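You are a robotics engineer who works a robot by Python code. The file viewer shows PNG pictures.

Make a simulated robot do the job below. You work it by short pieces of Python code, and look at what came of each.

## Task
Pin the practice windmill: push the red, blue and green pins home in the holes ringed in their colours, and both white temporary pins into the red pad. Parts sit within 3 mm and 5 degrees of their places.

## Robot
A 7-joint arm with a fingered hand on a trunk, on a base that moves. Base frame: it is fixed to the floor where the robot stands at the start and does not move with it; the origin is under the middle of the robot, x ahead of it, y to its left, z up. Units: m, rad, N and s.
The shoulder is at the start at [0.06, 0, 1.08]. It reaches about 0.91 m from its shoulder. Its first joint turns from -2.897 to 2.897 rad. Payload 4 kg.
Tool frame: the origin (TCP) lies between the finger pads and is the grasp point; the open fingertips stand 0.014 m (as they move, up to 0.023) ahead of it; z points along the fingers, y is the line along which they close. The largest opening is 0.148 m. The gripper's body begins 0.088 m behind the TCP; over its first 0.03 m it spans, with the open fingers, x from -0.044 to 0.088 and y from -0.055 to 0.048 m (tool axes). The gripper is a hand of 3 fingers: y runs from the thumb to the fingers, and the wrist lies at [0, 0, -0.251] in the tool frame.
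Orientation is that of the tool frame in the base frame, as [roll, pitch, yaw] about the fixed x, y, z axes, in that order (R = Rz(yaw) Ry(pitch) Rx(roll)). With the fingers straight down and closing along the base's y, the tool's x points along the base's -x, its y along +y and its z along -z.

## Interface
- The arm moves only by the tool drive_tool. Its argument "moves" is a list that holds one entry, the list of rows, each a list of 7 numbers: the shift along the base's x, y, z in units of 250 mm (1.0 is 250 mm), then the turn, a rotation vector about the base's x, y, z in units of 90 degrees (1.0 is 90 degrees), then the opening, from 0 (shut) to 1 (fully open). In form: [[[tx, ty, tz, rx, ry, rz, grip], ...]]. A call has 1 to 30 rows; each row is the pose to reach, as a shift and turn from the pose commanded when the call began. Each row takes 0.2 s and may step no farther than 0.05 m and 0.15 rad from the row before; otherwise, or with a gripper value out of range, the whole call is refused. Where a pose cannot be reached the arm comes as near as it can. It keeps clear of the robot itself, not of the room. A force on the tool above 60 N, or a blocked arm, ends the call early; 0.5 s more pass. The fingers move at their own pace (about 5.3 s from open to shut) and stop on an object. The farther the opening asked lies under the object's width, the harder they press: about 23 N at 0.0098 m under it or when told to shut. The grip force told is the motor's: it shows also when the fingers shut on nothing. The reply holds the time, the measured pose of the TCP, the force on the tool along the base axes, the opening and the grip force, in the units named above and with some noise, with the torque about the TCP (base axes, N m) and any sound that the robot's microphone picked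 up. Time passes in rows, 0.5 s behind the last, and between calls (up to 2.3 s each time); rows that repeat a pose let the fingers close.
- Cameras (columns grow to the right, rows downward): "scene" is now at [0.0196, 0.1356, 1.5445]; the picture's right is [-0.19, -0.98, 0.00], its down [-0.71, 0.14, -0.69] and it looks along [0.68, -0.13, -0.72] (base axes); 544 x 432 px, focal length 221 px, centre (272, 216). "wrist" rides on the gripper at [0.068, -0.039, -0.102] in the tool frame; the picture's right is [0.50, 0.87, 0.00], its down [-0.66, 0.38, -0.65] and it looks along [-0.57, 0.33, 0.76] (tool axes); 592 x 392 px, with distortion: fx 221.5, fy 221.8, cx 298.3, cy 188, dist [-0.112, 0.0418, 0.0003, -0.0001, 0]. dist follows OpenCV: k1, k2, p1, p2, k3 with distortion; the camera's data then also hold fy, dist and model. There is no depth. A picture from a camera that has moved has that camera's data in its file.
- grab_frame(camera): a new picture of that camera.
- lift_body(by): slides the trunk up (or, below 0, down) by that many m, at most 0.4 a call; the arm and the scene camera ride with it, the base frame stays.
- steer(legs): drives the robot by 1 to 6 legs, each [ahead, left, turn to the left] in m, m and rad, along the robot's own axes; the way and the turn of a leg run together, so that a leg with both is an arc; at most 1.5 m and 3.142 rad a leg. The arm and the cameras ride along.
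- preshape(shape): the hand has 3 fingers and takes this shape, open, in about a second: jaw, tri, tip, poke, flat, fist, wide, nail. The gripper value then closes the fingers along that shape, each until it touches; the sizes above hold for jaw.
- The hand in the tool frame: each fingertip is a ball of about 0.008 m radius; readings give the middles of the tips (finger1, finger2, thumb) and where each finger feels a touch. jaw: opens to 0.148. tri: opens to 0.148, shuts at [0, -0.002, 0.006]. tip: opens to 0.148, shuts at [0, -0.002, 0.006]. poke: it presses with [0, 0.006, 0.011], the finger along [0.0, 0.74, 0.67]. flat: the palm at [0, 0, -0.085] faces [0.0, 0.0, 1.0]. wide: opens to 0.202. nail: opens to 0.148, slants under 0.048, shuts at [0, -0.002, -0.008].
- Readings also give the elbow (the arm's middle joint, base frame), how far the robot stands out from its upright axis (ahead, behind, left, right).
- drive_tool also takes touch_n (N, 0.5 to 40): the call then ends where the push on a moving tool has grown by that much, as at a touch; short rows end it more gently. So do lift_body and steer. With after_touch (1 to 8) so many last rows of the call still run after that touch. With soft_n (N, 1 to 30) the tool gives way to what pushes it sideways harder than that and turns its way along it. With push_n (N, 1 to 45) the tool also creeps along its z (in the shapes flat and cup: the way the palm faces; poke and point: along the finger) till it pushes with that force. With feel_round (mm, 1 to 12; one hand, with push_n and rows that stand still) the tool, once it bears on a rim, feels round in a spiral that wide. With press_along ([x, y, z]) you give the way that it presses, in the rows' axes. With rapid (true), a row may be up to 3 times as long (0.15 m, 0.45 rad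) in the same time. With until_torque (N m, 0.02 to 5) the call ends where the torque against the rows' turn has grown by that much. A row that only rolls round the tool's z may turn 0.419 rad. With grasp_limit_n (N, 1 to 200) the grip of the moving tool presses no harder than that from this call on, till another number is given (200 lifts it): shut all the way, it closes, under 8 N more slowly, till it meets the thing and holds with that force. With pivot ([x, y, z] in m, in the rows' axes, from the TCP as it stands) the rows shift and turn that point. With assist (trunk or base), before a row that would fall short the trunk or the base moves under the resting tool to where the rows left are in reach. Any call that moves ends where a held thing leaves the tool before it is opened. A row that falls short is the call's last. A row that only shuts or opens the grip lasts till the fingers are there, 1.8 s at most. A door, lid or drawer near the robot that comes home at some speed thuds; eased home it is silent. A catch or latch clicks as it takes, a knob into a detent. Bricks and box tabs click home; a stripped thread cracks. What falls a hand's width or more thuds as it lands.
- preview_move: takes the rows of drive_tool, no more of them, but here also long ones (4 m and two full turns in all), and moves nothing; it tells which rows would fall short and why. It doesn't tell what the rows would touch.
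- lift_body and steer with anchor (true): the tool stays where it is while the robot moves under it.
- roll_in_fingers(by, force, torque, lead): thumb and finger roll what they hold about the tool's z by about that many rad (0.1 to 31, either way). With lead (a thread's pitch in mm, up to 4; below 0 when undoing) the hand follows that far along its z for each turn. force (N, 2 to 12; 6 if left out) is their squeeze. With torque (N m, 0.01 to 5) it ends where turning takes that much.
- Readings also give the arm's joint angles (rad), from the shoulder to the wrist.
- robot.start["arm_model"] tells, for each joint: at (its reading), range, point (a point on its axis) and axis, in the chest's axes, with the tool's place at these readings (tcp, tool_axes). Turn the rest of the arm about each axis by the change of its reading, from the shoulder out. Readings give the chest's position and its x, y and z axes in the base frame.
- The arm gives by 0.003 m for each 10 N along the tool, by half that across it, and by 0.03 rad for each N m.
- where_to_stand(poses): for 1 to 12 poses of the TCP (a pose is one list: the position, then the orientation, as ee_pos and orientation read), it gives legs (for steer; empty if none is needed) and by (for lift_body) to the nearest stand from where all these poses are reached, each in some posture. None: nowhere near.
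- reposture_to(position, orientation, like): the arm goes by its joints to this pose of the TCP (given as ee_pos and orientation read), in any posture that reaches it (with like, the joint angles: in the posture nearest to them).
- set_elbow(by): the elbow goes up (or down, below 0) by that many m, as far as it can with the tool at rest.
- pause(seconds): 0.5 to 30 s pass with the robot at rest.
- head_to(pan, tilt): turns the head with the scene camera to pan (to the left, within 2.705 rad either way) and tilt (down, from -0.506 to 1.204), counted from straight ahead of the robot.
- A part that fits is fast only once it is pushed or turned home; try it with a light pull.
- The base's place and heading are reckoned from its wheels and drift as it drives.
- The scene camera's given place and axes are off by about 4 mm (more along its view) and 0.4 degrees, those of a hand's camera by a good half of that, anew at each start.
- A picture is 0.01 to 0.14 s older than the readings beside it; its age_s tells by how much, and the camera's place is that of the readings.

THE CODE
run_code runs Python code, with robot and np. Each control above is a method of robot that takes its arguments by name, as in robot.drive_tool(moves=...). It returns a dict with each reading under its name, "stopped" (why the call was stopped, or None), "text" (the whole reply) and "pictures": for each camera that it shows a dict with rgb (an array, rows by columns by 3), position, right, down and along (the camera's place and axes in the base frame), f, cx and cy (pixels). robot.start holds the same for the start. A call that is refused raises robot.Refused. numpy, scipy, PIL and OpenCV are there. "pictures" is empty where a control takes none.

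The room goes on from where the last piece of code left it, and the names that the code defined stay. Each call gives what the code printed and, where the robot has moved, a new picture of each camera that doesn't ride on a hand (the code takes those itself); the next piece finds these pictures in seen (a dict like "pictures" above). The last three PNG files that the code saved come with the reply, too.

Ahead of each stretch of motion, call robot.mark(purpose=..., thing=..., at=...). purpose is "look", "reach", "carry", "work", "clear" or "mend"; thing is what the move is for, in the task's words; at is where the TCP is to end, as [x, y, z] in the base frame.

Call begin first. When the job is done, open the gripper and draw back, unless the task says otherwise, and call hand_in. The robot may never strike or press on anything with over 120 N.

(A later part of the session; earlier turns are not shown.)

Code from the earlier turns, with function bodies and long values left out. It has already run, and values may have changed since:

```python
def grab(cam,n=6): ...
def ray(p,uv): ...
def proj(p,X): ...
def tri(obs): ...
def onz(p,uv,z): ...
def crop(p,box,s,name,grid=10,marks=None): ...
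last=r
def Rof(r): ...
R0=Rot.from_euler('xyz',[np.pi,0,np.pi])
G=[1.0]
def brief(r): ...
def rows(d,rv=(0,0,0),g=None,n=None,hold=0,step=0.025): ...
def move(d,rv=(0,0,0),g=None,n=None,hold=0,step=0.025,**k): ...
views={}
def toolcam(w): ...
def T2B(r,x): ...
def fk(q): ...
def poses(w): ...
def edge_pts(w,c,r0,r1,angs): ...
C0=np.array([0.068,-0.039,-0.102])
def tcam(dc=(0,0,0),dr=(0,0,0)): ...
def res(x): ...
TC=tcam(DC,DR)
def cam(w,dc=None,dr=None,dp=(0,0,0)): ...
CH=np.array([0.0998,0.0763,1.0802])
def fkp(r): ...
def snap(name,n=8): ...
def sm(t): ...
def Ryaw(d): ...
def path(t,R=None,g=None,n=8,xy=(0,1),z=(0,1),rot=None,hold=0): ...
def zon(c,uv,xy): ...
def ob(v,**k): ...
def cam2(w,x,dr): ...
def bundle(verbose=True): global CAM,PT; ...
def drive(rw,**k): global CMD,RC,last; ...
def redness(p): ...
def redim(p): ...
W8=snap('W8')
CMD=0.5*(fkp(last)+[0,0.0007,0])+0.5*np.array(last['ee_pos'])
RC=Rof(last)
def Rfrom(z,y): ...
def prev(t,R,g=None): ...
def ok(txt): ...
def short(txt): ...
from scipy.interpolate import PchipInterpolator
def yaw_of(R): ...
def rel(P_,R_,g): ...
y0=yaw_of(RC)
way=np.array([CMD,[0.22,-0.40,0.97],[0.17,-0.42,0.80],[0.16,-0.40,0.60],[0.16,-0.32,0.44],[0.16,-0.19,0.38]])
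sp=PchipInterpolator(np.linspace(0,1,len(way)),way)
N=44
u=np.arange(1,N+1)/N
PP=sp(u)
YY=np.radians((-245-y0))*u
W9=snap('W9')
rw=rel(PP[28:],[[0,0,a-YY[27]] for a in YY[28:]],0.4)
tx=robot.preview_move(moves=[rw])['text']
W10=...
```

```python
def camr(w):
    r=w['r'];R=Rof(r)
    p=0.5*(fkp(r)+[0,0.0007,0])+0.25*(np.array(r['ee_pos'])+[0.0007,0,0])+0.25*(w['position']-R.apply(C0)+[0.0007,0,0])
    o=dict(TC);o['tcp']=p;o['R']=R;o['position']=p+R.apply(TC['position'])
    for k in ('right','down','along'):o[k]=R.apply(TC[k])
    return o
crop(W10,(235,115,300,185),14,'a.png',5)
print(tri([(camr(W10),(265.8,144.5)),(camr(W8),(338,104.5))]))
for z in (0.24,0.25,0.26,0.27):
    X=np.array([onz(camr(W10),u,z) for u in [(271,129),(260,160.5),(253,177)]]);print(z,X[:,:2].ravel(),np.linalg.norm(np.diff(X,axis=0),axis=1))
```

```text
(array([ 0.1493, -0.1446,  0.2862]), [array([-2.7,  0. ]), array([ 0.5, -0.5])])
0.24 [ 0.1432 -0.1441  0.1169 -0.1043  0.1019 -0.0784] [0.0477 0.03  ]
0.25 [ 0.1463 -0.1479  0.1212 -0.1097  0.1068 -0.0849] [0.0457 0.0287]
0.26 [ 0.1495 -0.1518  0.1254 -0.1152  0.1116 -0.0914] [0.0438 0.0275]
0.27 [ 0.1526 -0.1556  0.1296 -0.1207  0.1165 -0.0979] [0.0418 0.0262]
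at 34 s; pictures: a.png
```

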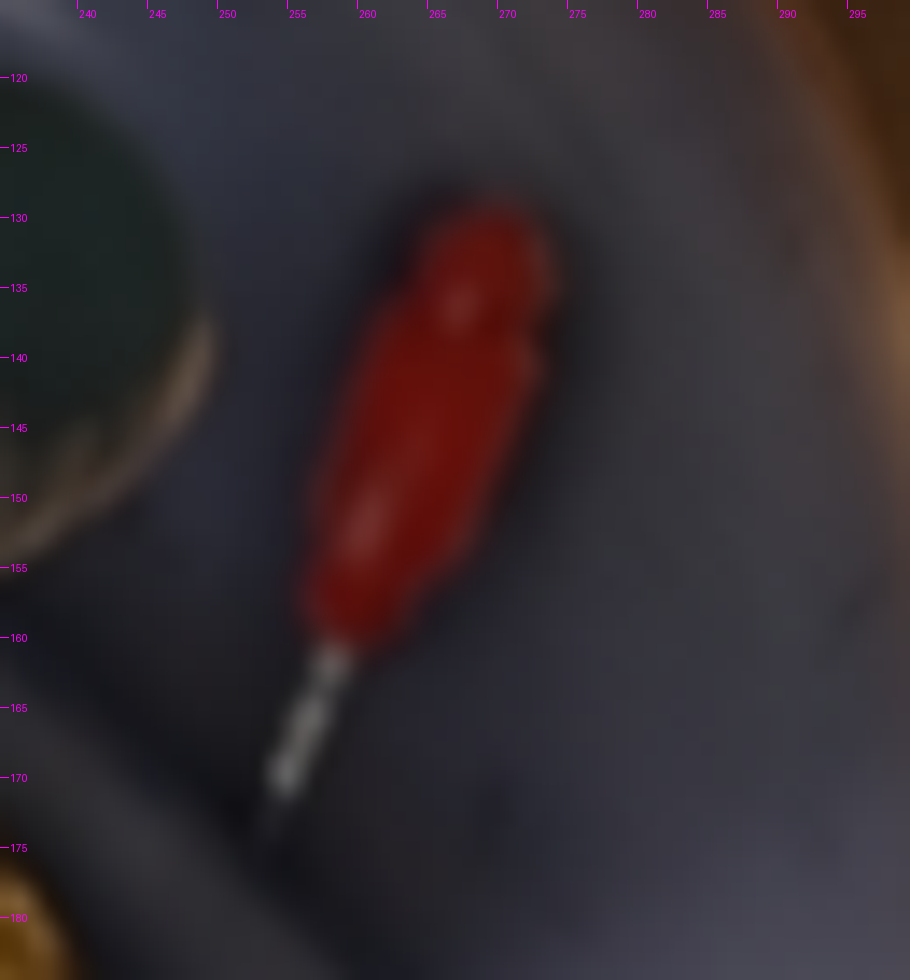

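```python
r=robot.preshape(shape='nail');last=r;brief(r);G[0]=1.0
rw=path([0.143,-0.142,0.375],Ryaw(123.5),g=0.2,n=8,hold=1)
tx=robot.preview_move(moves=[rw])['text'];print(tx)
```

```text
clock: 35.0
ee_pos: [0.1598, -0.1917, 0.3792]
orientation: [-3.14, -0.002, -1.13]
contact_force: [0.0, -0.4, -0.8]
torque: [-0.01, 0.01, 0.0]
opening: 0.1405
gripper_force: 0.2
fingertips: [[0.0701, 0.0408, 0.0059], [-0.0697, 0.0399, 0.0072], [-0.0001, -0.0804, 0.0071]]
joint angles: [2.307, 2.042, 0.527, 1.545, -2.344, 0.672, 2.597]
robot x, y, heading: [0.0995, 0.0767, -0.001]
chest position: [0.0996, 0.0776, 1.081]
every row is in reach
fingertips at the last pose, as now bent (base frame): [[0.146, -0.224, 0.368], [0.068, -0.107, 0.368], [0.21, -0.098, 0.368]]
at 35 s; pictures: scene
```

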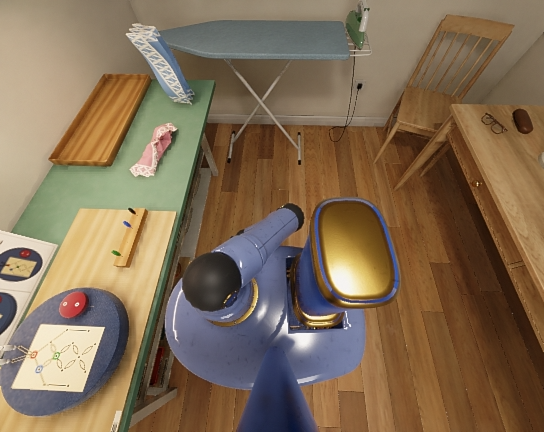

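```python
drive(path([0.143,-0.142,0.38],Ryaw(123.5),g=0.22,n=16))
r=robot.lift_body(by=-0.06);last=r;brief(r)
CH=CH+[0,0,-0.06];CMD=CMD+[0,0,-0.06]
W11=snap('W11')
crop(W11,(0,0,592,392),2,'a.png',50)
crop(W11,(220,90,370,230),7,'b.png',10)
```

```text
clock: 38.7
ee_pos: [0.142, -0.1433, 0.379]
orientation: [3.137, -0.004, -0.985]
contact_force: [0.1, -0.1, -0.3]
torque: [0.01, -0.02, 0.03]
opening: 0.0333
gripper_force: 0.0
fingertips: [[0.0211, 0.012, -0.0077], [-0.0215, 0.0114, -0.0084], [0.0005, -0.0249, -0.0077]]
joint angles: [2.386, 2.033, 0.422, 1.656, -2.531, 0.684, 2.615]
joints allow a turn about the tool's z of: [0.0, -6.283]
robot x, y, heading: [0.0995, 0.0767, -0.001]
chest position: [0.0996, 0.0777, 1.081]
CMD [ 0.143 -0.142  0.38 ] fk [ 0.1434 -0.1435  0.3802]
clock: 40.0
ee_pos: [0.141, -0.144, 0.3199]
orientation: [3.137, -0.004, -0.985]
contact_force: [0.1, 0.0, -0.4]
torque: [0.01, 0.01, 0.0]
opening: 0.0333
gripper_force: 0.1
fingertips: [[0.0211, 0.012, -0.0077], [-0.0215, 0.0114, -0.0084], [0.0005, -0.0249, -0.0077]]
joint angles: [2.382, 2.028, 0.419, 1.66, -2.532, 0.684, 2.621]
robot x, y, heading: [0.0995, 0.0767, -0.001]
chest position: [0.0991, 0.0771, 1.0187]
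at 40 s; pictures: scene, a.png, b.png
```

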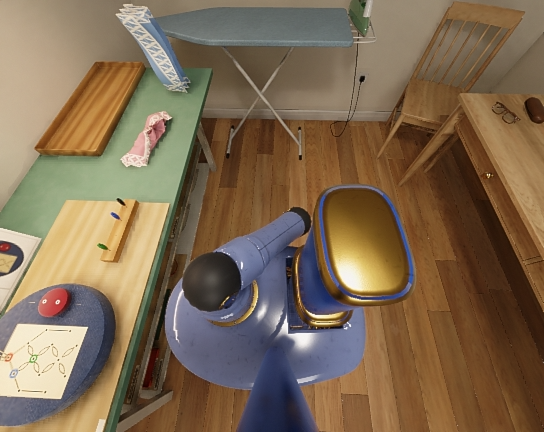

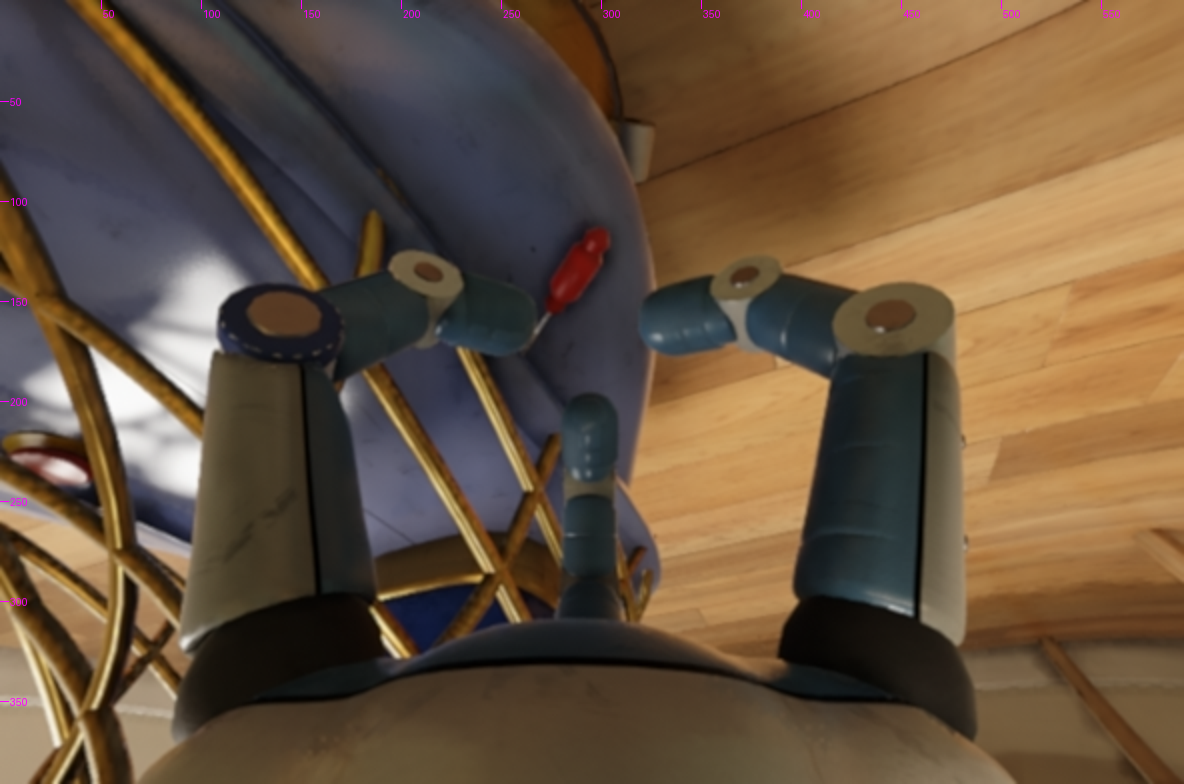

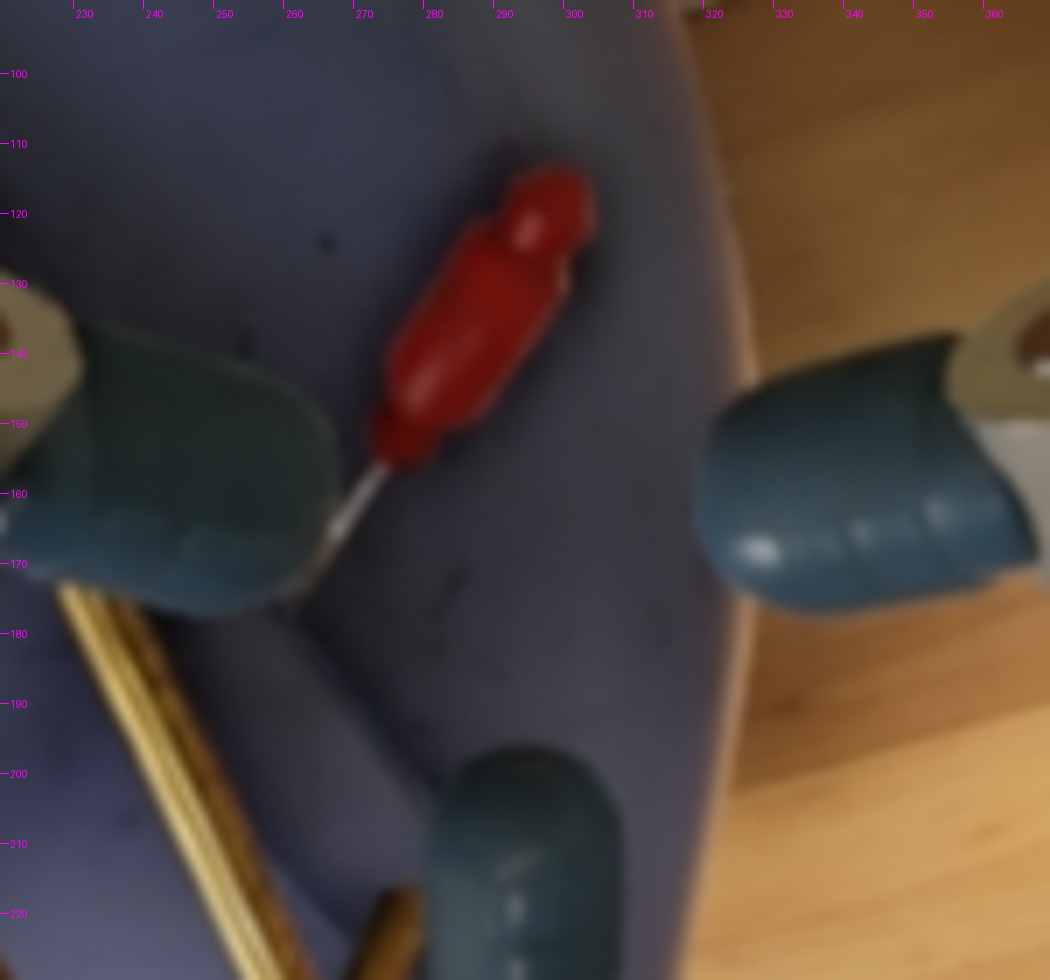

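```python
c10,c11=camr(W10),camr(W11)
print(c11['tcp'],CMD)
print(tri([(c10,(268.8,133.7)),(c11,(297.7,120))]))
print(tri([(c10,(260,157)),(c11,(277.4,151.3))]))
for z in (0.255,0.26,0.265,0.27):
    X=np.array([onz(c11,u,z) for u in [(297.7,120),(277.4,151.3),(267.5,166)]]);d=X[2]-X[0];print(z,X[:,:2].ravel(),np.linalg.norm(np.diff(X,axis=0),axis=1),np.degrees(np.arctan2(d[1],d[0])))
for z in (0.285,0.28,0.275,0.27,0.265,0.26,0.255):
    print(z,prev([0.141,-0.137,z],RC))
for nm,uv in [('nail dist',(214,136)),('nail knuckle',(142,156.5)),('jaw dist',(256,154)),('jaw knuckle',(190,165)),('jaw26 dist',(243,148)),('jaw26 kn',(175.5,162.5))]:
    v=ray(TC,uv);print(nm,TC['position']+v*(0.0095-TC['position'][0])/v[0])
```

```text
[ 0.1422 -0.1434  0.3208] [ 0.143 -0.142  0.32 ]
(array([ 0.1403, -0.1441,  0.2313]), [array([1.9, 5.7]), array([-1.2, -7.4])])
(array([ 0.1228, -0.115 ,  0.234 ]), [array([0.8, 7. ]), array([ 0.1, -8.7])])
0.255 [ 0.1428 -0.1465  0.1249 -0.1177  0.1153 -0.1017] [0.0339 0.0186] 121.56781035915405
0.26 [ 0.1448 -0.1474  0.1273 -0.1195  0.1181 -0.104 ] [0.0329 0.018 ] 121.567810359154
0.265 [ 0.1467 -0.1484  0.1298 -0.1213  0.1209 -0.1063] [0.0319 0.0175] 121.56781035915405
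0.27 [ 0.1487 -0.1493  0.1323 -0.1231  0.1236 -0.1086] [0.0309 0.0169] 121.567810359154
0.285 every row is in reach
0.28 every row is in reach
0.275 every row is in reach
0.27 would fall short: row 1 (row 1: joint 2, 7 at its end (1 is at the shoulder); short by 0.005 m and 0.0 rad; another posture of the arm reaches the last pose; with assist the robot looks for a place from which the rows are in reach)
0.265 would fall short: row 1 (row 1: joint 2, 7 at its end (1 is at the shoulder); short by 0.01 m and 0.0 rad; another posture of the arm reaches the last pose; with assist the robot looks for a place from which the rows are in reach)
0.26 would fall short: row 1 (row 1: joint 2, 7 at its end (1 is at the shoulder); short by 0.015 m and 0.0 rad; no clear posture reaches the last pose from here; it does with the base 0.071 m ahead and 0.071 to the left; with assist the robot looks for a place from which the rows are in reach)
0.255 would fall short: row 1 (row 1: joint 2, 7 at its end (1 is at the shoulder); short by 0.02 m and 0.0 rad; no clear posture reaches the last pose from here; it does with the base 0.0 m ahead and 0.1 to the left; with assist the robot looks for a place from which the rows are in reach)
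nail dist [ 0.0095 -0.0447 -0.0161]
nail knuckle [ 0.0095 -0.0604 -0.0442]
jaw dist [ 0.0095 -0.025  -0.0151]
jaw knuckle [ 0.0095 -0.0465 -0.0392]
jaw26 dist [ 0.0095 -0.0314 -0.0151]
jaw26 kn [ 0.0095 -0.0509 -0.0408]
at 40 s; pictures: scene
```

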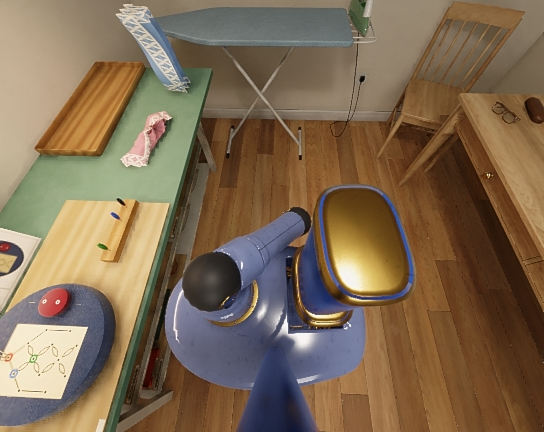

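```python
for k,w in views.items():
    if k!='W11': w['r']['CH']=np.array([0.0998,0.0763,1.0802])
W11['r']['CH']=CH.copy()
def fkp(r): return fk(r['joint angles'])[0]+r.setdefault('CH',CH.copy())
c10,c11=camr(W10),camr(W11)
print(tri([(c10,(268.8,133.7)),(c11,(297.7,120))]))
print(tri([(c10,(260,157)),(c11,(277.4,151.3))]))
r=robot.lift_body(by=-0.06,anchor=True);last=r;brief(r)
CH=CH+[0,0,-0.06];print(fkp(r),CMD)
for z in (0.275,0.27,0.266,0.264,0.262,0.26,0.258,0.255,0.25):
    print(z,prev([0.14,-0.135,z],RC))
```

```text
(array([ 0.1484, -0.149 ,  0.2675]), [array([0.2, 0.6]), array([-0.1, -0.9])])
(array([ 0.1326, -0.1232,  0.2696]), [array([0.1, 0.4]), array([ 0. , -0.6])])
clock: 41.5
ee_pos: [0.1411, -0.1437, 0.3197]
orientation: [3.137, -0.004, -0.985]
contact_force: [-0.3, -0.2, 0.2]
torque: [0.01, 0.02, 0.02]
opening: 0.0333
gripper_force: 0.0
fingertips: [[0.0211, 0.012, -0.0077], [-0.0215, 0.0114, -0.0084], [0.0005, -0.0249, -0.0077]]
joint angles: [2.423, 1.89, 0.447, 1.887, -2.522, 0.775, 2.651]
robot x, y, heading: [0.0995, 0.0767, -0.001]
chest position: [0.0996, 0.0771, 0.9596]
[ 0.1426 -0.144   0.3206] [ 0.143 -0.142  0.32 ]
0.275 every row is in reach
0.27 every row is in reach
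0.266 every row is in reach
0.264 every row is in reach
0.262 every row is in reach
0.26 would fall short: row 1 (row 1: the arm would meet the robot's body; short by 0.004 m and 0.0 rad; no clear posture reaches the last pose from here; it does with the base 0.0 m ahead and 0.1 to the left; with assist the robot looks for a place from which the rows are in reach)
0.258 would fall short: row 1 (row 1: the arm would meet the robot's body; short by 0.006 m and 0.0 rad; no clear posture reaches the last pose from here; it does with the base 0.0 m ahead and 0.1 to the left; with assist the robot looks for a place from which the rows are in reach)
0.255 would fall short: row 1 (row 1: the arm would meet the robot's body; short by 0.01 m and 0.0 rad; no clear posture reaches the last pose from here; it does with the base 0.0 m ahead and 0.1 to the left; with assist the robot looks for a place from which the rows are in reach)
0.25 would fall short: row 1 (row 1: the arm would meet the robot's body; short by 0.015 m and 0.0 rad; no clear posture reaches the last pose from here; it does with the base 0.0 m ahead and 0.1 to the left; with assist the robot looks for a place from which the rows are in reach)
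at 41 s; pictures: scene
```

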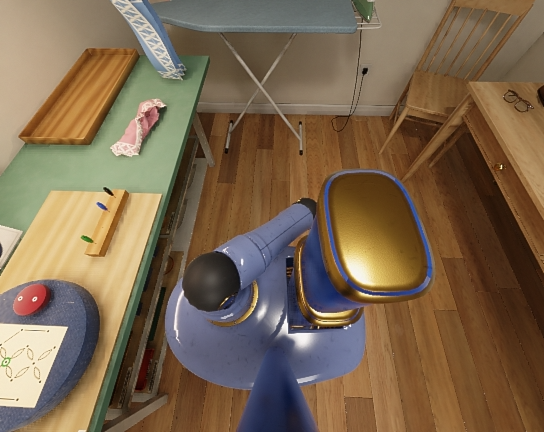

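```python
r=robot.preshape(shape='tip');last=r;brief(r);G[0]=1.0
rw=path([0.1352,-0.1363,0.305],Ryaw(121.6),g=0.27,n=18)
drive(rw)
for z in (0.28,0.278,0.276,0.275,0.274,0.273,0.272):
    print(z,prev([0.1352,-0.1363,z],RC))
drive(path([0.1352,-0.1363,0.279],n=6),touch_n=3)
W12=snap('W12')
crop(W12,(220,100,370,240),7,'b.png',10,proj(TC,[[x,-0.005,0.013] for x in (-0.048,-0.016,0,0.016)]))
```

```text
clock: 42.4
ee_pos: [0.1411, -0.1437, 0.3194]
orientation: [3.137, -0.004, -0.985]
contact_force: [0.4, -0.7, -0.3]
torque: [-0.03, 0.01, -0.02]
opening: 0.1424
gripper_force: 0.1
fingertips: [[0.0696, 0.0399, 0.0055], [-0.0687, 0.0398, 0.0063], [-0.0001, -0.0804, 0.006]]
joint angles: [2.423, 1.89, 0.447, 1.885, -2.52, 0.775, 2.651]
robot x, y, heading: [0.0995, 0.0767, -0.001]
chest position: [0.0996, 0.0771, 0.9598]
clock: 48.3
ee_pos: [0.1334, -0.1373, 0.3048]
orientation: [3.139, -0.003, -1.021]
contact_force: [-0.4, 0.7, -0.8]
torque: [0.02, 0.01, 0.01]
opening: 0.039
gripper_force: 0.1
fingertips: [[0.0239, 0.0143, 0.0065], [-0.0238, 0.0142, 0.0059], [-0.0003, -0.0283, 0.0064]]
joint angles: [2.452, 1.923, 0.428, 1.843, -2.545, 0.756, 2.663]
joints allow a turn about the tool's z of: [0.0, -6.283]
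robot x, y, heading: [0.0995, 0.0767, -0.001]
chest position: [0.0996, 0.0771, 0.9598]
CMD [ 0.1352 -0.1363  0.305 ] fk [ 0.134  -0.138   0.3059]
0.28 every row is in reach
0.278 every row is in reach
0.276 would fall short: row 1 (row 1: the arm would meet the robot's body; short by 0.004 m and 0.0 rad; no clear posture reaches the last pose from here; it does with the base 0.071 m ahead and 0.071 to the left; with assist the robot looks for a place from which the rows are in reach)
0.275 would fall short: row 1 (row 1: the arm would meet the robot's body; short by 0.005 m and 0.0 rad; no clear posture reaches the last pose from here; it does with the base 0.071 m ahead and 0.071 to the left; with assist the robot looks for a place from which the rows are in reach)
0.274 would fall short: row 1 (row 1: the arm would meet the robot's body; short by 0.005 m and 0.0 rad; no clear posture reaches the last pose from here; it does with the base 0.0 m ahead and 0.1 to the left; with assist the robot looks for a place from which the rows are in reach)
0.273 would fall short: row 1 (row 1: the arm would meet the robot's body; short by 0.007 m and 0.0 rad; no clear posture reaches the last pose from here; it does with the base 0.0 m ahead and 0.1 to the left; with assist the robot looks for a place from which the rows are in reach)
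0.272 would fall short: row 1 (row 1: the arm would meet the robot's body; short by 0.008 m and 0.0 rad; no clear posture reaches the last pose from here; it does with the base 0.0 m ahead and 0.1 to the left; with assist the robot looks for a place from which the rows are in reach)
clock: 49.9
ee_pos: [0.1348, -0.1376, 0.2801]
orientation: [3.139, -0.003, -1.021]
contact_force: [0.7, 0.0, 0.7]
torque: [0.0, 0.03, 0.01]
opening: 0.039
gripper_force: 0.1
fingertips: [[0.0239, 0.0143, 0.0065], [-0.0238, 0.0142, 0.0059], [-0.0003, -0.0283, 0.0064]]
joint angles: [2.436, 1.986, 0.417, 1.745, -2.55, 0.719, 2.648]
joints allow a turn about the tool's z of: [0.0, -6.283]
robot x, y, heading: [0.0995, 0.0767, -0.001]
chest position: [0.0996, 0.0771, 0.9598]
CMD [ 0.1352 -0.1363  0.279 ] fk [ 0.1352 -0.1372  0.2797]
at 50 s; pictures: scene, b.png
```

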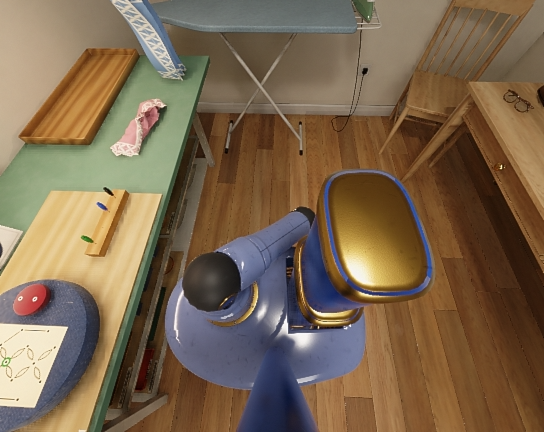

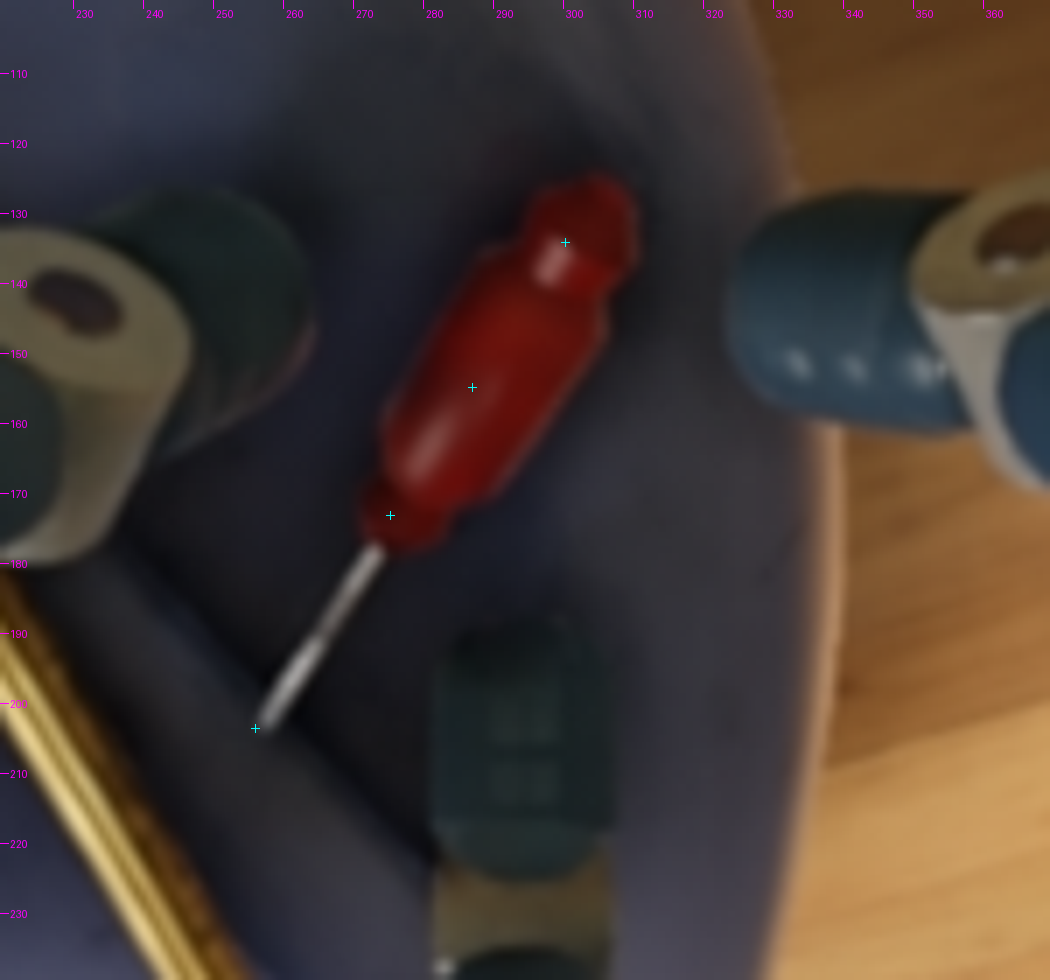

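```python
c12=camr(W12)
k_=tri([(c10,(268.8,133.7)),(c11,(297.7,120)),(c12,(302.5,133.5))]);c_=tri([(c10,(260,157)),(c11,(277.4,151.3)),(c12,(277.7,172))])
print(k_,c_,c12['tcp'])
for z in (0.011,0.013,0.015):
    X=np.array([onz(TC,u,z) for u in [(302.5,133.5),(277.7,172),(257.5,203.5)]]);print(z,X[:,:2].ravel(),np.linalg.norm(np.diff(X,axis=0),axis=1))
d=RC.apply([0.0005,0.0008,0])
drive(path(CMD+d,n=2,hold=8),push_n=1.5)
W13=snap('W13')
crop(W13,(220,100,370,240),7,'b.png',10,proj(TC,[[x,-0.0045,0.008] for x in (-0.048,-0.016,0,0.016)]))
```

```text
(array([ 0.1489, -0.1497,  0.2691]), [array([0.2, 0.5]), array([ 0.4, -1. ]), array([-0.7,  0.2])]) (array([ 0.1323, -0.1231,  0.2686]), [array([0.3, 0.2]), array([ 0.2, -0.9]), array([-0.7,  0.7])]) [ 0.1353 -0.1372  0.2795]
0.011 [ 0.0178 -0.0047 -0.013  -0.0046 -0.0454 -0.0046] [0.0308 0.0324]
0.013 [ 0.017  -0.0041 -0.0144 -0.004  -0.0474 -0.004 ] [0.0314 0.033 ]
0.015 [ 0.0161 -0.0036 -0.0158 -0.0035 -0.0494 -0.0035] [0.0319 0.0336]
clock: 50.2
ee_pos: [0.1346, -0.1377, 0.2802]
orientation: [3.137, -0.003, -1.021]
contact_force: [0.0, -0.4, -0.1]
torque: [-0.02, 0.03, 0.0]
opening: 0.039
gripper_force: 0.1
fingertips: [[0.0239, 0.0143, 0.0065], [-0.0238, 0.0142, 0.0059], [-0.0003, -0.0283, 0.0064]]
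joint angles: [2.436, 1.986, 0.417, 1.747, -2.55, 0.721, 2.649]
out of reach, approached as far as the arm can: row 1 (row 1: the arm would meet the robot's body; short by 0.0 m and 0.0 rad)
joints allow a turn about the tool's z of: [0.0, -1.571]
robot x, y, heading: [0.0995, 0.0767, -0.001]
chest position: [0.0996, 0.0771, 0.9598]
CMD [ 0.1353 -0.1369  0.2801] fk [ 0.1355 -0.1366  0.28  ]
at 50 s; pictures: scene, b.png
```

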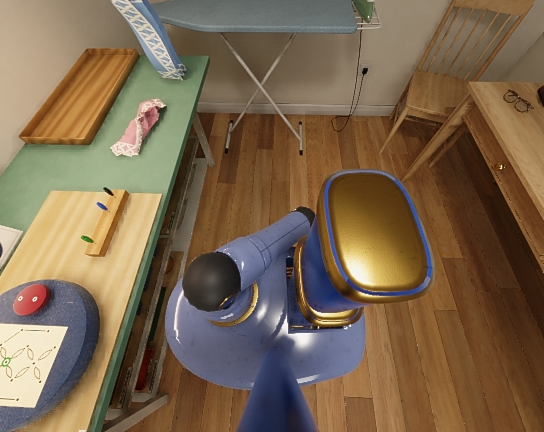

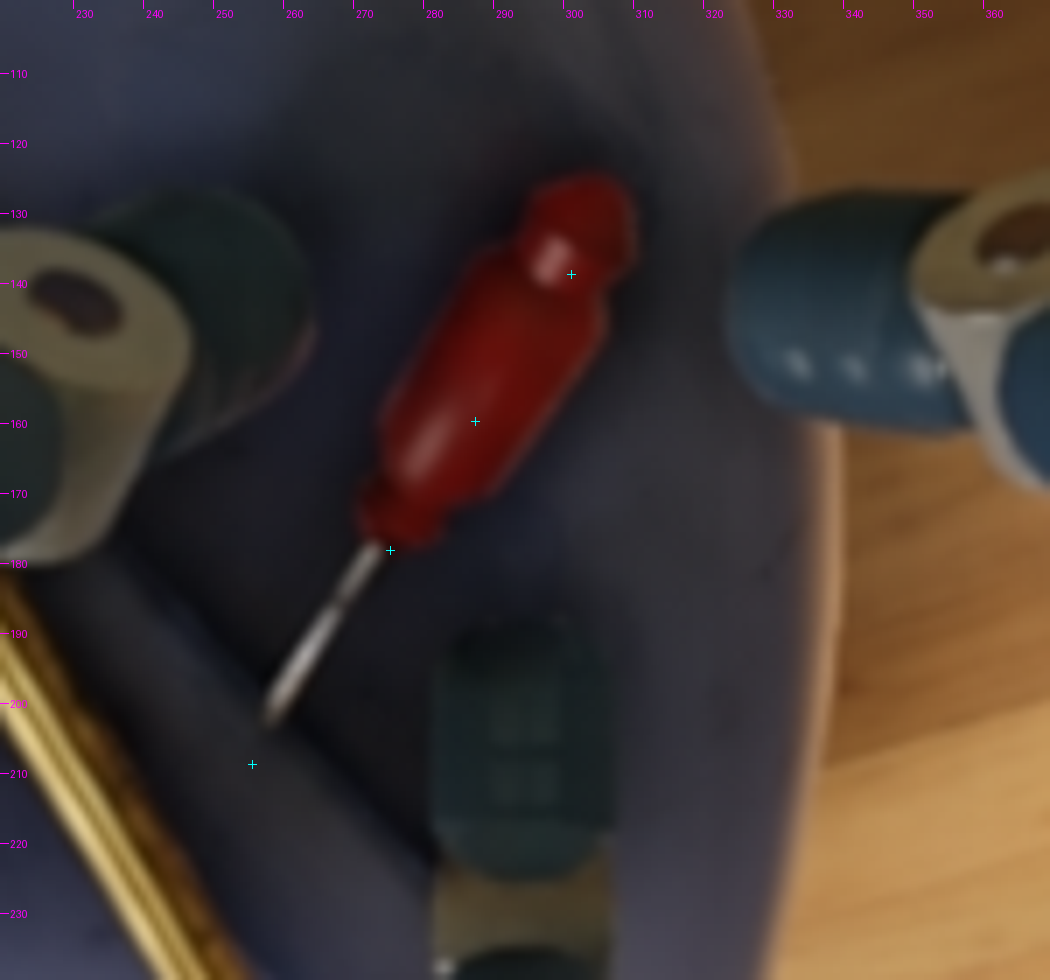

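```python
d=RC.apply([0.001,0.0,0]);d[2]=0.0007
rw=path(CMD+d,n=1)
print(robot.preview_move(moves=[rw])['text'])
rw+=[rw[-1][:6]+[0.0]]*5
drive(rw,grasp_limit_n=4)
W14=snap('W14')
MK=proj(TC,[[x,-0.0045,0.012] for x in (-0.048,-0.016,0,0.016)])
crop(W14,(220,100,370,240),7,'b.png',10,MK)
```

```text
every row is in reach
fingertips at the last pose, as now bent (base frame): [[0.135, -0.166, 0.274], [0.11, -0.125, 0.274], [0.158, -0.123, 0.274]]
clock: 52.7
ee_pos: [0.1351, -0.1371, 0.2806]
orientation: [3.139, -0.003, -1.021]
contact_force: [0.7, 0.6, 2.9]
mean force: [0.3, -0.04, 1.69]
torque: [0.0, 0.03, 0.0]
opening: 0.0
gripper_force: 3.9
fingertips: [[0.0064, 0.0034, 0.0059], [-0.0056, 0.003, 0.0065], [-0.0007, -0.0078, 0.0059]]
joint angles: [2.436, 1.983, 0.419, 1.749, -2.546, 0.721, 2.648]
joints allow a turn about the tool's z of: [0.0, -6.283]
robot x, y, heading: [0.0995, 0.0767, -0.001]
chest position: [0.0996, 0.0771, 0.9599]
CMD [ 0.1358 -0.1377  0.2808] fk [ 0.1354 -0.1376  0.2811]
at 53 s; pictures: scene, b.png
```

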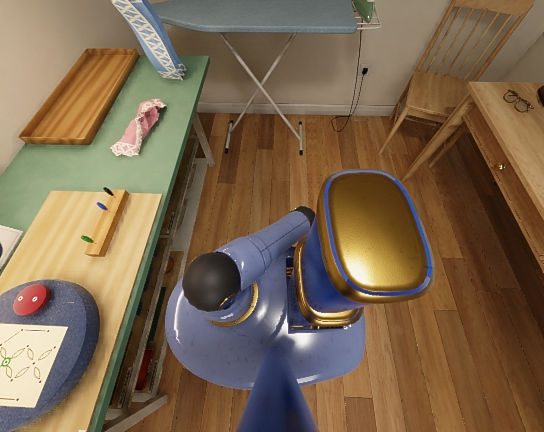

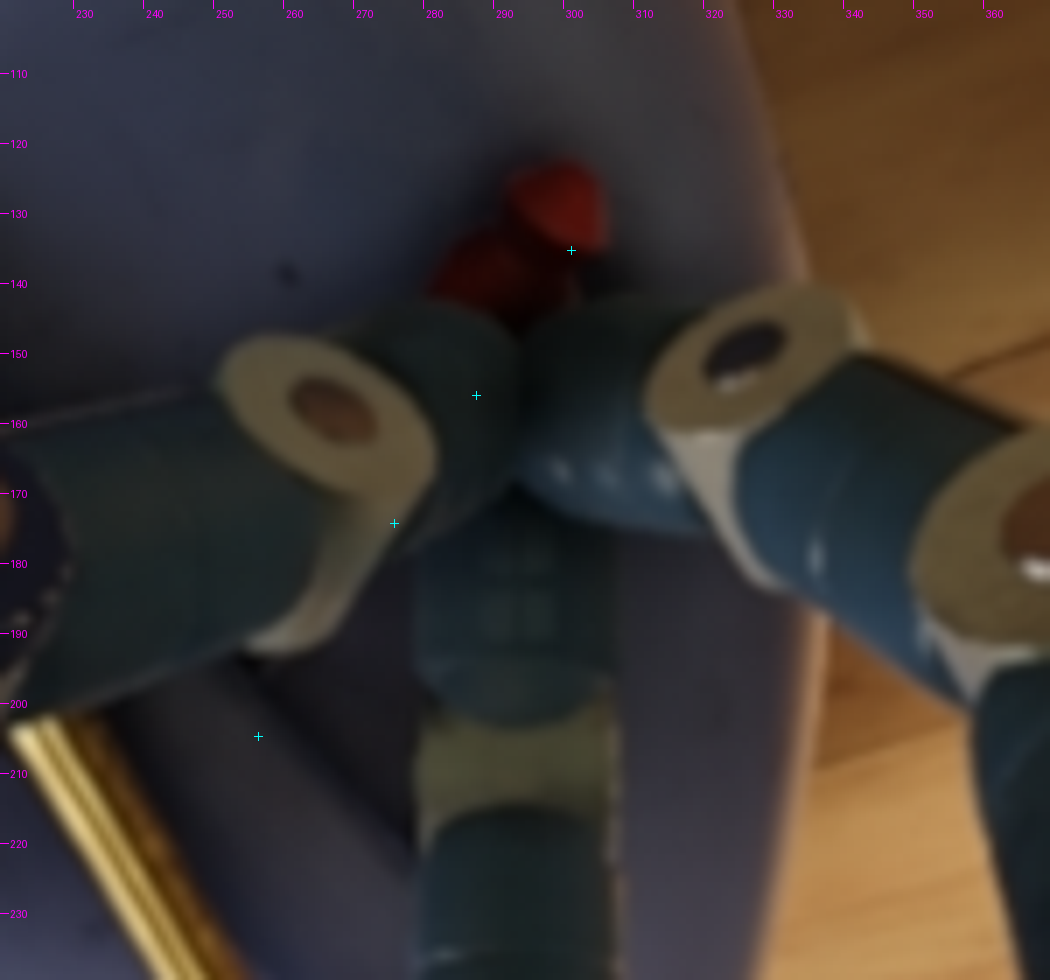

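```python
zs=[0.0007,0.0015,0.0023,0.0031,0.004,0.005,0.006,0.008,0.010,0.012]
rw=[[0,0,z/.25,0,0,0,0.0] for z in zs]+[[0,0,0.012/.25,0,0,0,0.27]]
drive(rw)
W15=snap('W15')
crop(W15,(220,90,370,230),7,'b.png',10)
```

```text
clock: 55.6
ee_pos: [0.1343, -0.1381, 0.2927]
orientation: [3.137, -0.003, -1.021]
contact_force: [-0.5, 0.0, 0.6]
torque: [-0.02, -0.01, -0.02]
opening: 0.0393
gripper_force: 0.1
fingertips: [[0.0231, 0.0138, 0.0061], [-0.0235, 0.0142, 0.0065], [0.0003, -0.028, 0.0057]]
joint angles: [2.443, 1.955, 0.424, 1.792, -2.545, 0.738, 2.653]
joints allow a turn about the tool's z of: [0.0, -6.283]
robot x, y, heading: [0.0995, 0.0767, -0.001]
chest position: [0.0996, 0.0771, 0.9598]
CMD [ 0.1358 -0.1377  0.2928] fk [ 0.1346 -0.1385  0.2926]
at 56 s; pictures: scene, b.png
```

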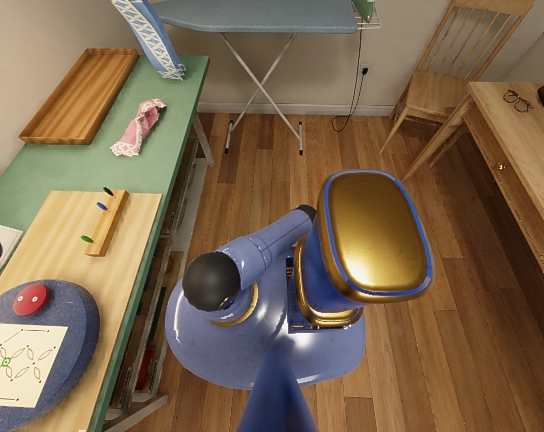

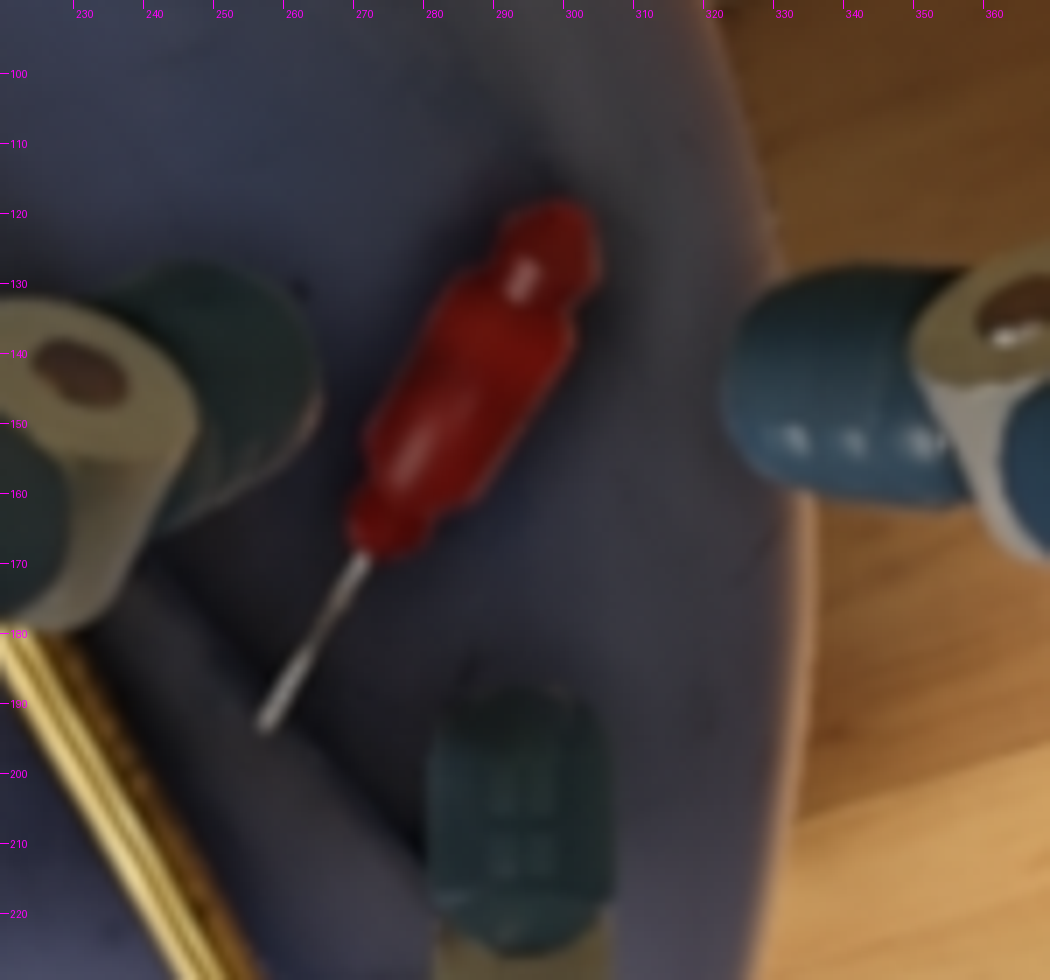

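```python
c15=camr(W15);print(c15['tcp'])
X=np.array([onz(c15,u,0.2675) for u in [(297.7,126.5),(275.3,163.7),(257,193.3)]]);print(X)
ax=(X[2]-X[0])/np.linalg.norm(X[2]-X[0]);ang=np.degrees(np.arctan2(ax[1],ax[0]));print(ang,np.linalg.norm(X[2]-X[0]))
tg=X[0]+ax*0.0035+(CMD-c15['tcp']);print(tg)
r=robot.preshape(shape='nail');last=r;G[0]=1.0
drive(path([tg[0],tg[1],0.293],Ryaw(ang+30),g=0.21,n=19,xy=(0.3,1)))
for z in (0.268,0.266,0.265,0.264,0.26):
    print(z,prev([tg[0],tg[1],z],RC))
```

```text
[ 0.1348 -0.1382  0.2923]
[[ 0.1473 -0.1476  0.2675]
 [ 0.1305 -0.1209  0.2675]
 [ 0.114  -0.0938  0.2675]]
121.75900958910557 0.06333944449778782
[ 0.1465 -0.1442  0.268 ]
clock: 62.8
ee_pos: [0.1462, -0.1429, 0.2927]
orientation: [-3.136, 0.001, -0.487]
contact_force: [0.1, -0.5, -0.2]
torque: [-0.01, -0.03, -0.01]
opening: 0.0312
gripper_force: 0.0
fingertips: [[0.0198, 0.0116, -0.0082], [-0.0199, 0.0121, -0.008], [0.0002, -0.0237, -0.0085]]
joint angles: [2.217, 1.885, 0.347, 1.778, -2.548, 0.621, 2.37]
joints allow a turn about the tool's z of: [0.698, -6.109]
robot x, y, heading: [0.0995, 0.0767, -0.001]
chest position: [0.0996, 0.077, 0.9598]
CMD [ 0.1465 -0.1442  0.293 ] fk [ 0.146  -0.1442  0.2928]
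0.268 every row is in reach
0.266 every row is in reach
0.265 every row is in reach
0.264 every row is in reach
0.26 would fall short: row 1 (row 1: the arm would meet the robot's body; short by 0.005 m and 0.0 rad; no clear posture reaches the last pose from here; it does with the base 0.0 m ahead and 0.1 to the left; with assist the robot looks for a place from which the rows are in reach)
at 63 s; pictures: scene
```

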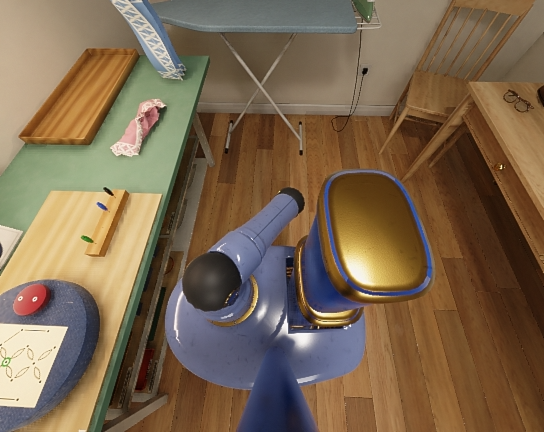

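```python
W16=snap('W16')
AXT=np.array([-0.866,-0.5,0])
crop(W16,(220,100,370,240),7,'a.png',10,proj(camr(W16),X))
drive(path([CMD[0],CMD[1],0.2645],n=6),touch_n=3)
W17=snap('W17')
crop(W17,(200,110,370,250),6.5,'b.png',10,proj(camr(W17),X))
```

```text
clock: 64.5
ee_pos: [0.1453, -0.1452, 0.264]
orientation: [-3.136, 0.002, -0.487]
contact_force: [-1.0, -1.1, 0.6]
torque: [0.02, 0.01, 0.01]
opening: 0.0312
gripper_force: 0.0
fingertips: [[0.0198, 0.0116, -0.0082], [-0.0199, 0.0121, -0.008], [0.0002, -0.0237, -0.0085]]
joint angles: [2.201, 1.958, 0.339, 1.665, -2.543, 0.583, 2.349]
joints allow a turn about the tool's z of: [0.524, -6.109]
robot x, y, heading: [0.0995, 0.0767, -0.001]
chest position: [0.0996, 0.0771, 0.9598]
CMD [ 0.1465 -0.1442  0.2645] fk [ 0.1462 -0.1451  0.2643]
at 64 s; pictures: scene, a.png, b.png
```

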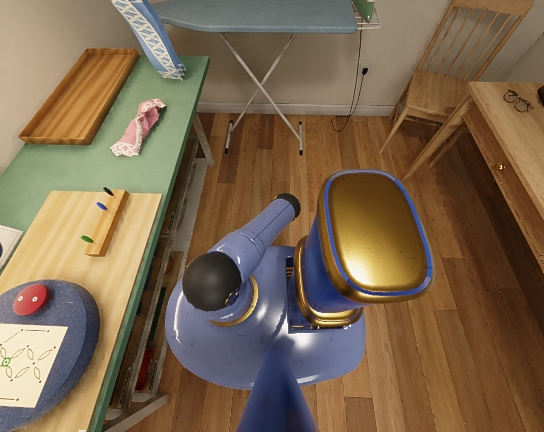

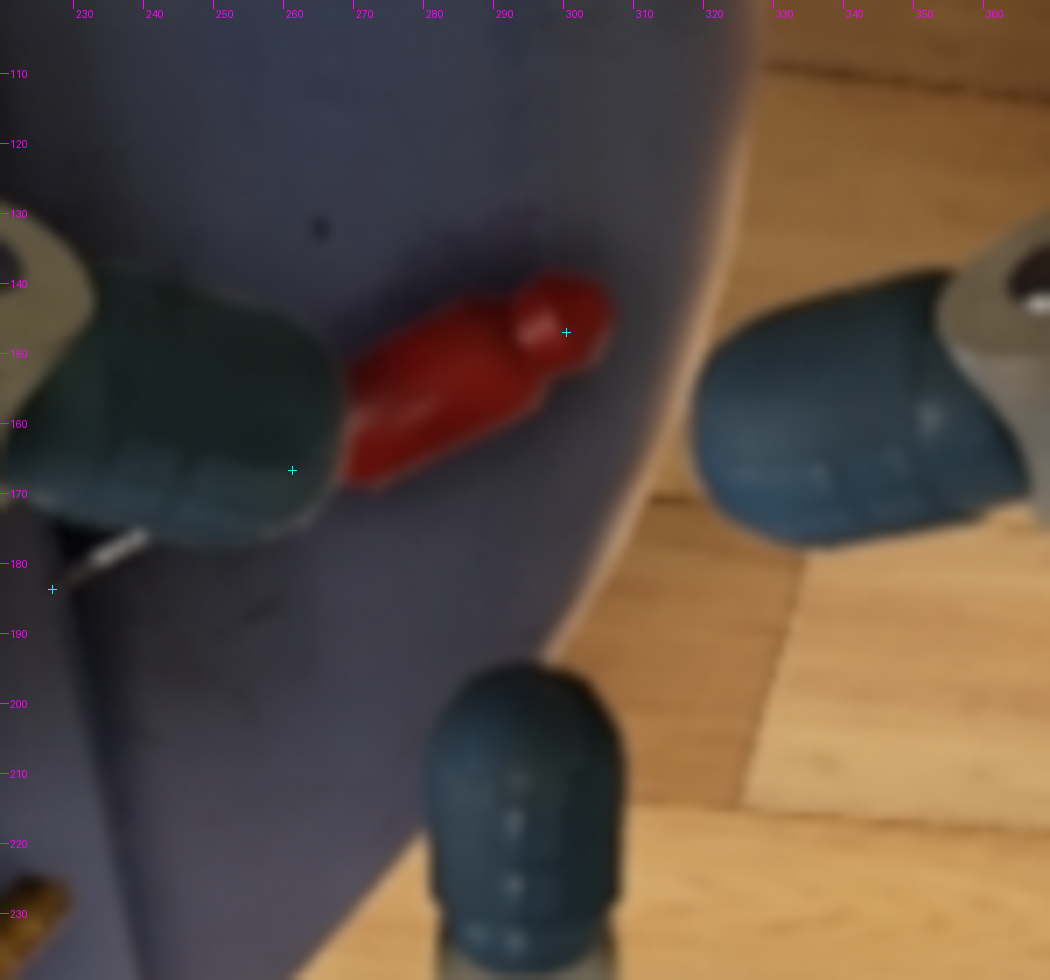

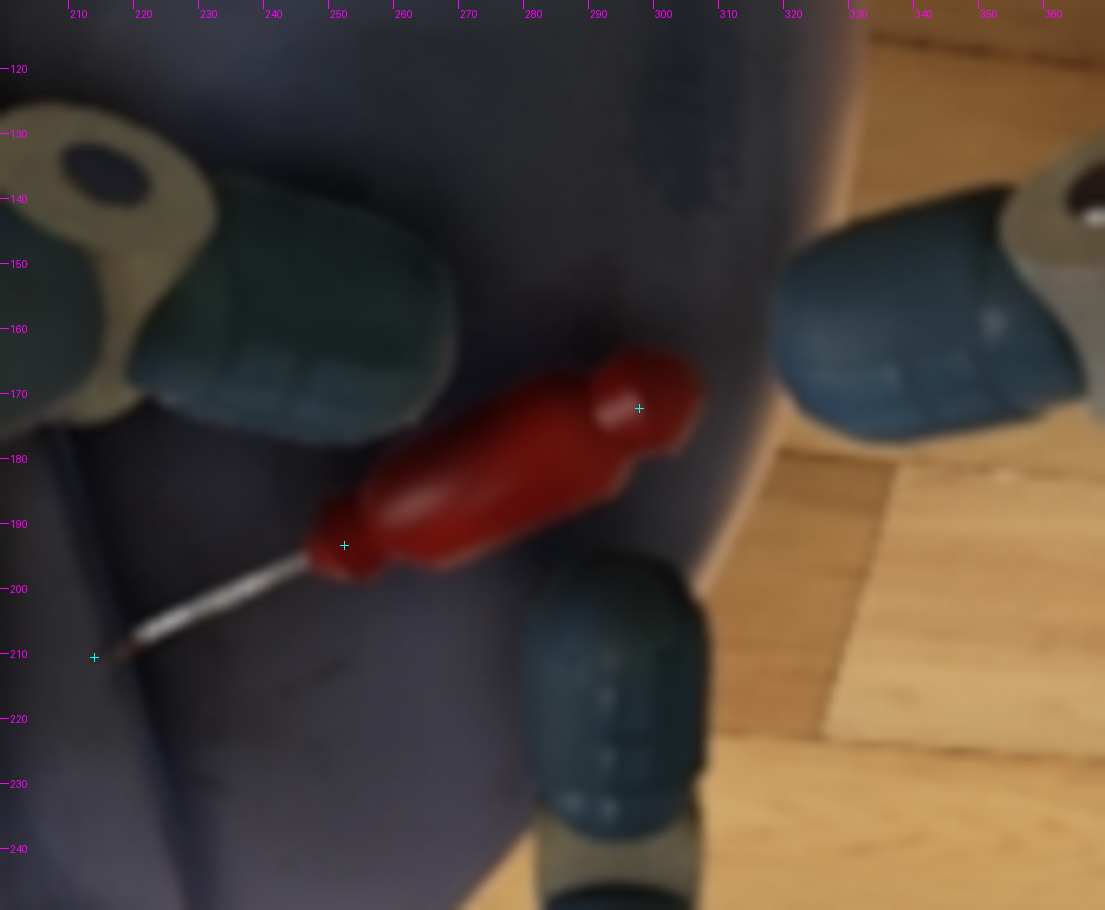

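```python
drive([[0,0,0,0,0,0,0.068]]*5,grasp_limit_n=3)
W18=snap('W18')
crop(W18,(200,110,370,250),6.5,'b.png',10,proj(camr(W17),X))
```

```text
clock: 66.4
ee_pos: [0.1454, -0.1451, 0.2642]
orientation: [-3.136, 0.002, -0.489]
contact_force: [0.5, 0.5, 0.9]
mean force: [0.05, 0.21, 0.13]
torque: [0.01, 0.03, -0.02]
opening: 0.013
gripper_force: 2.6
fingertips: [[0.0099, 0.0053, -0.0089], [-0.0137, 0.0078, -0.0074], [0.0002, -0.0149, -0.0079]]
touch: [[0.0056, 0.003, -0.006], [-0.0098, 0.001, -0.0009], [-0.0051, -0.0105, -0.0011]]
joint angles: [2.201, 1.957, 0.339, 1.667, -2.545, 0.583, 2.351]
joints allow a turn about the tool's z of: [0.524, -6.109]
robot x, y, heading: [0.0995, 0.0767, -0.001]
chest position: [0.0996, 0.0771, 0.9598]
CMD [ 0.1465 -0.1442  0.2645] fk [ 0.1466 -0.1451  0.2647]
at 66 s; pictures: scene, b.png
```

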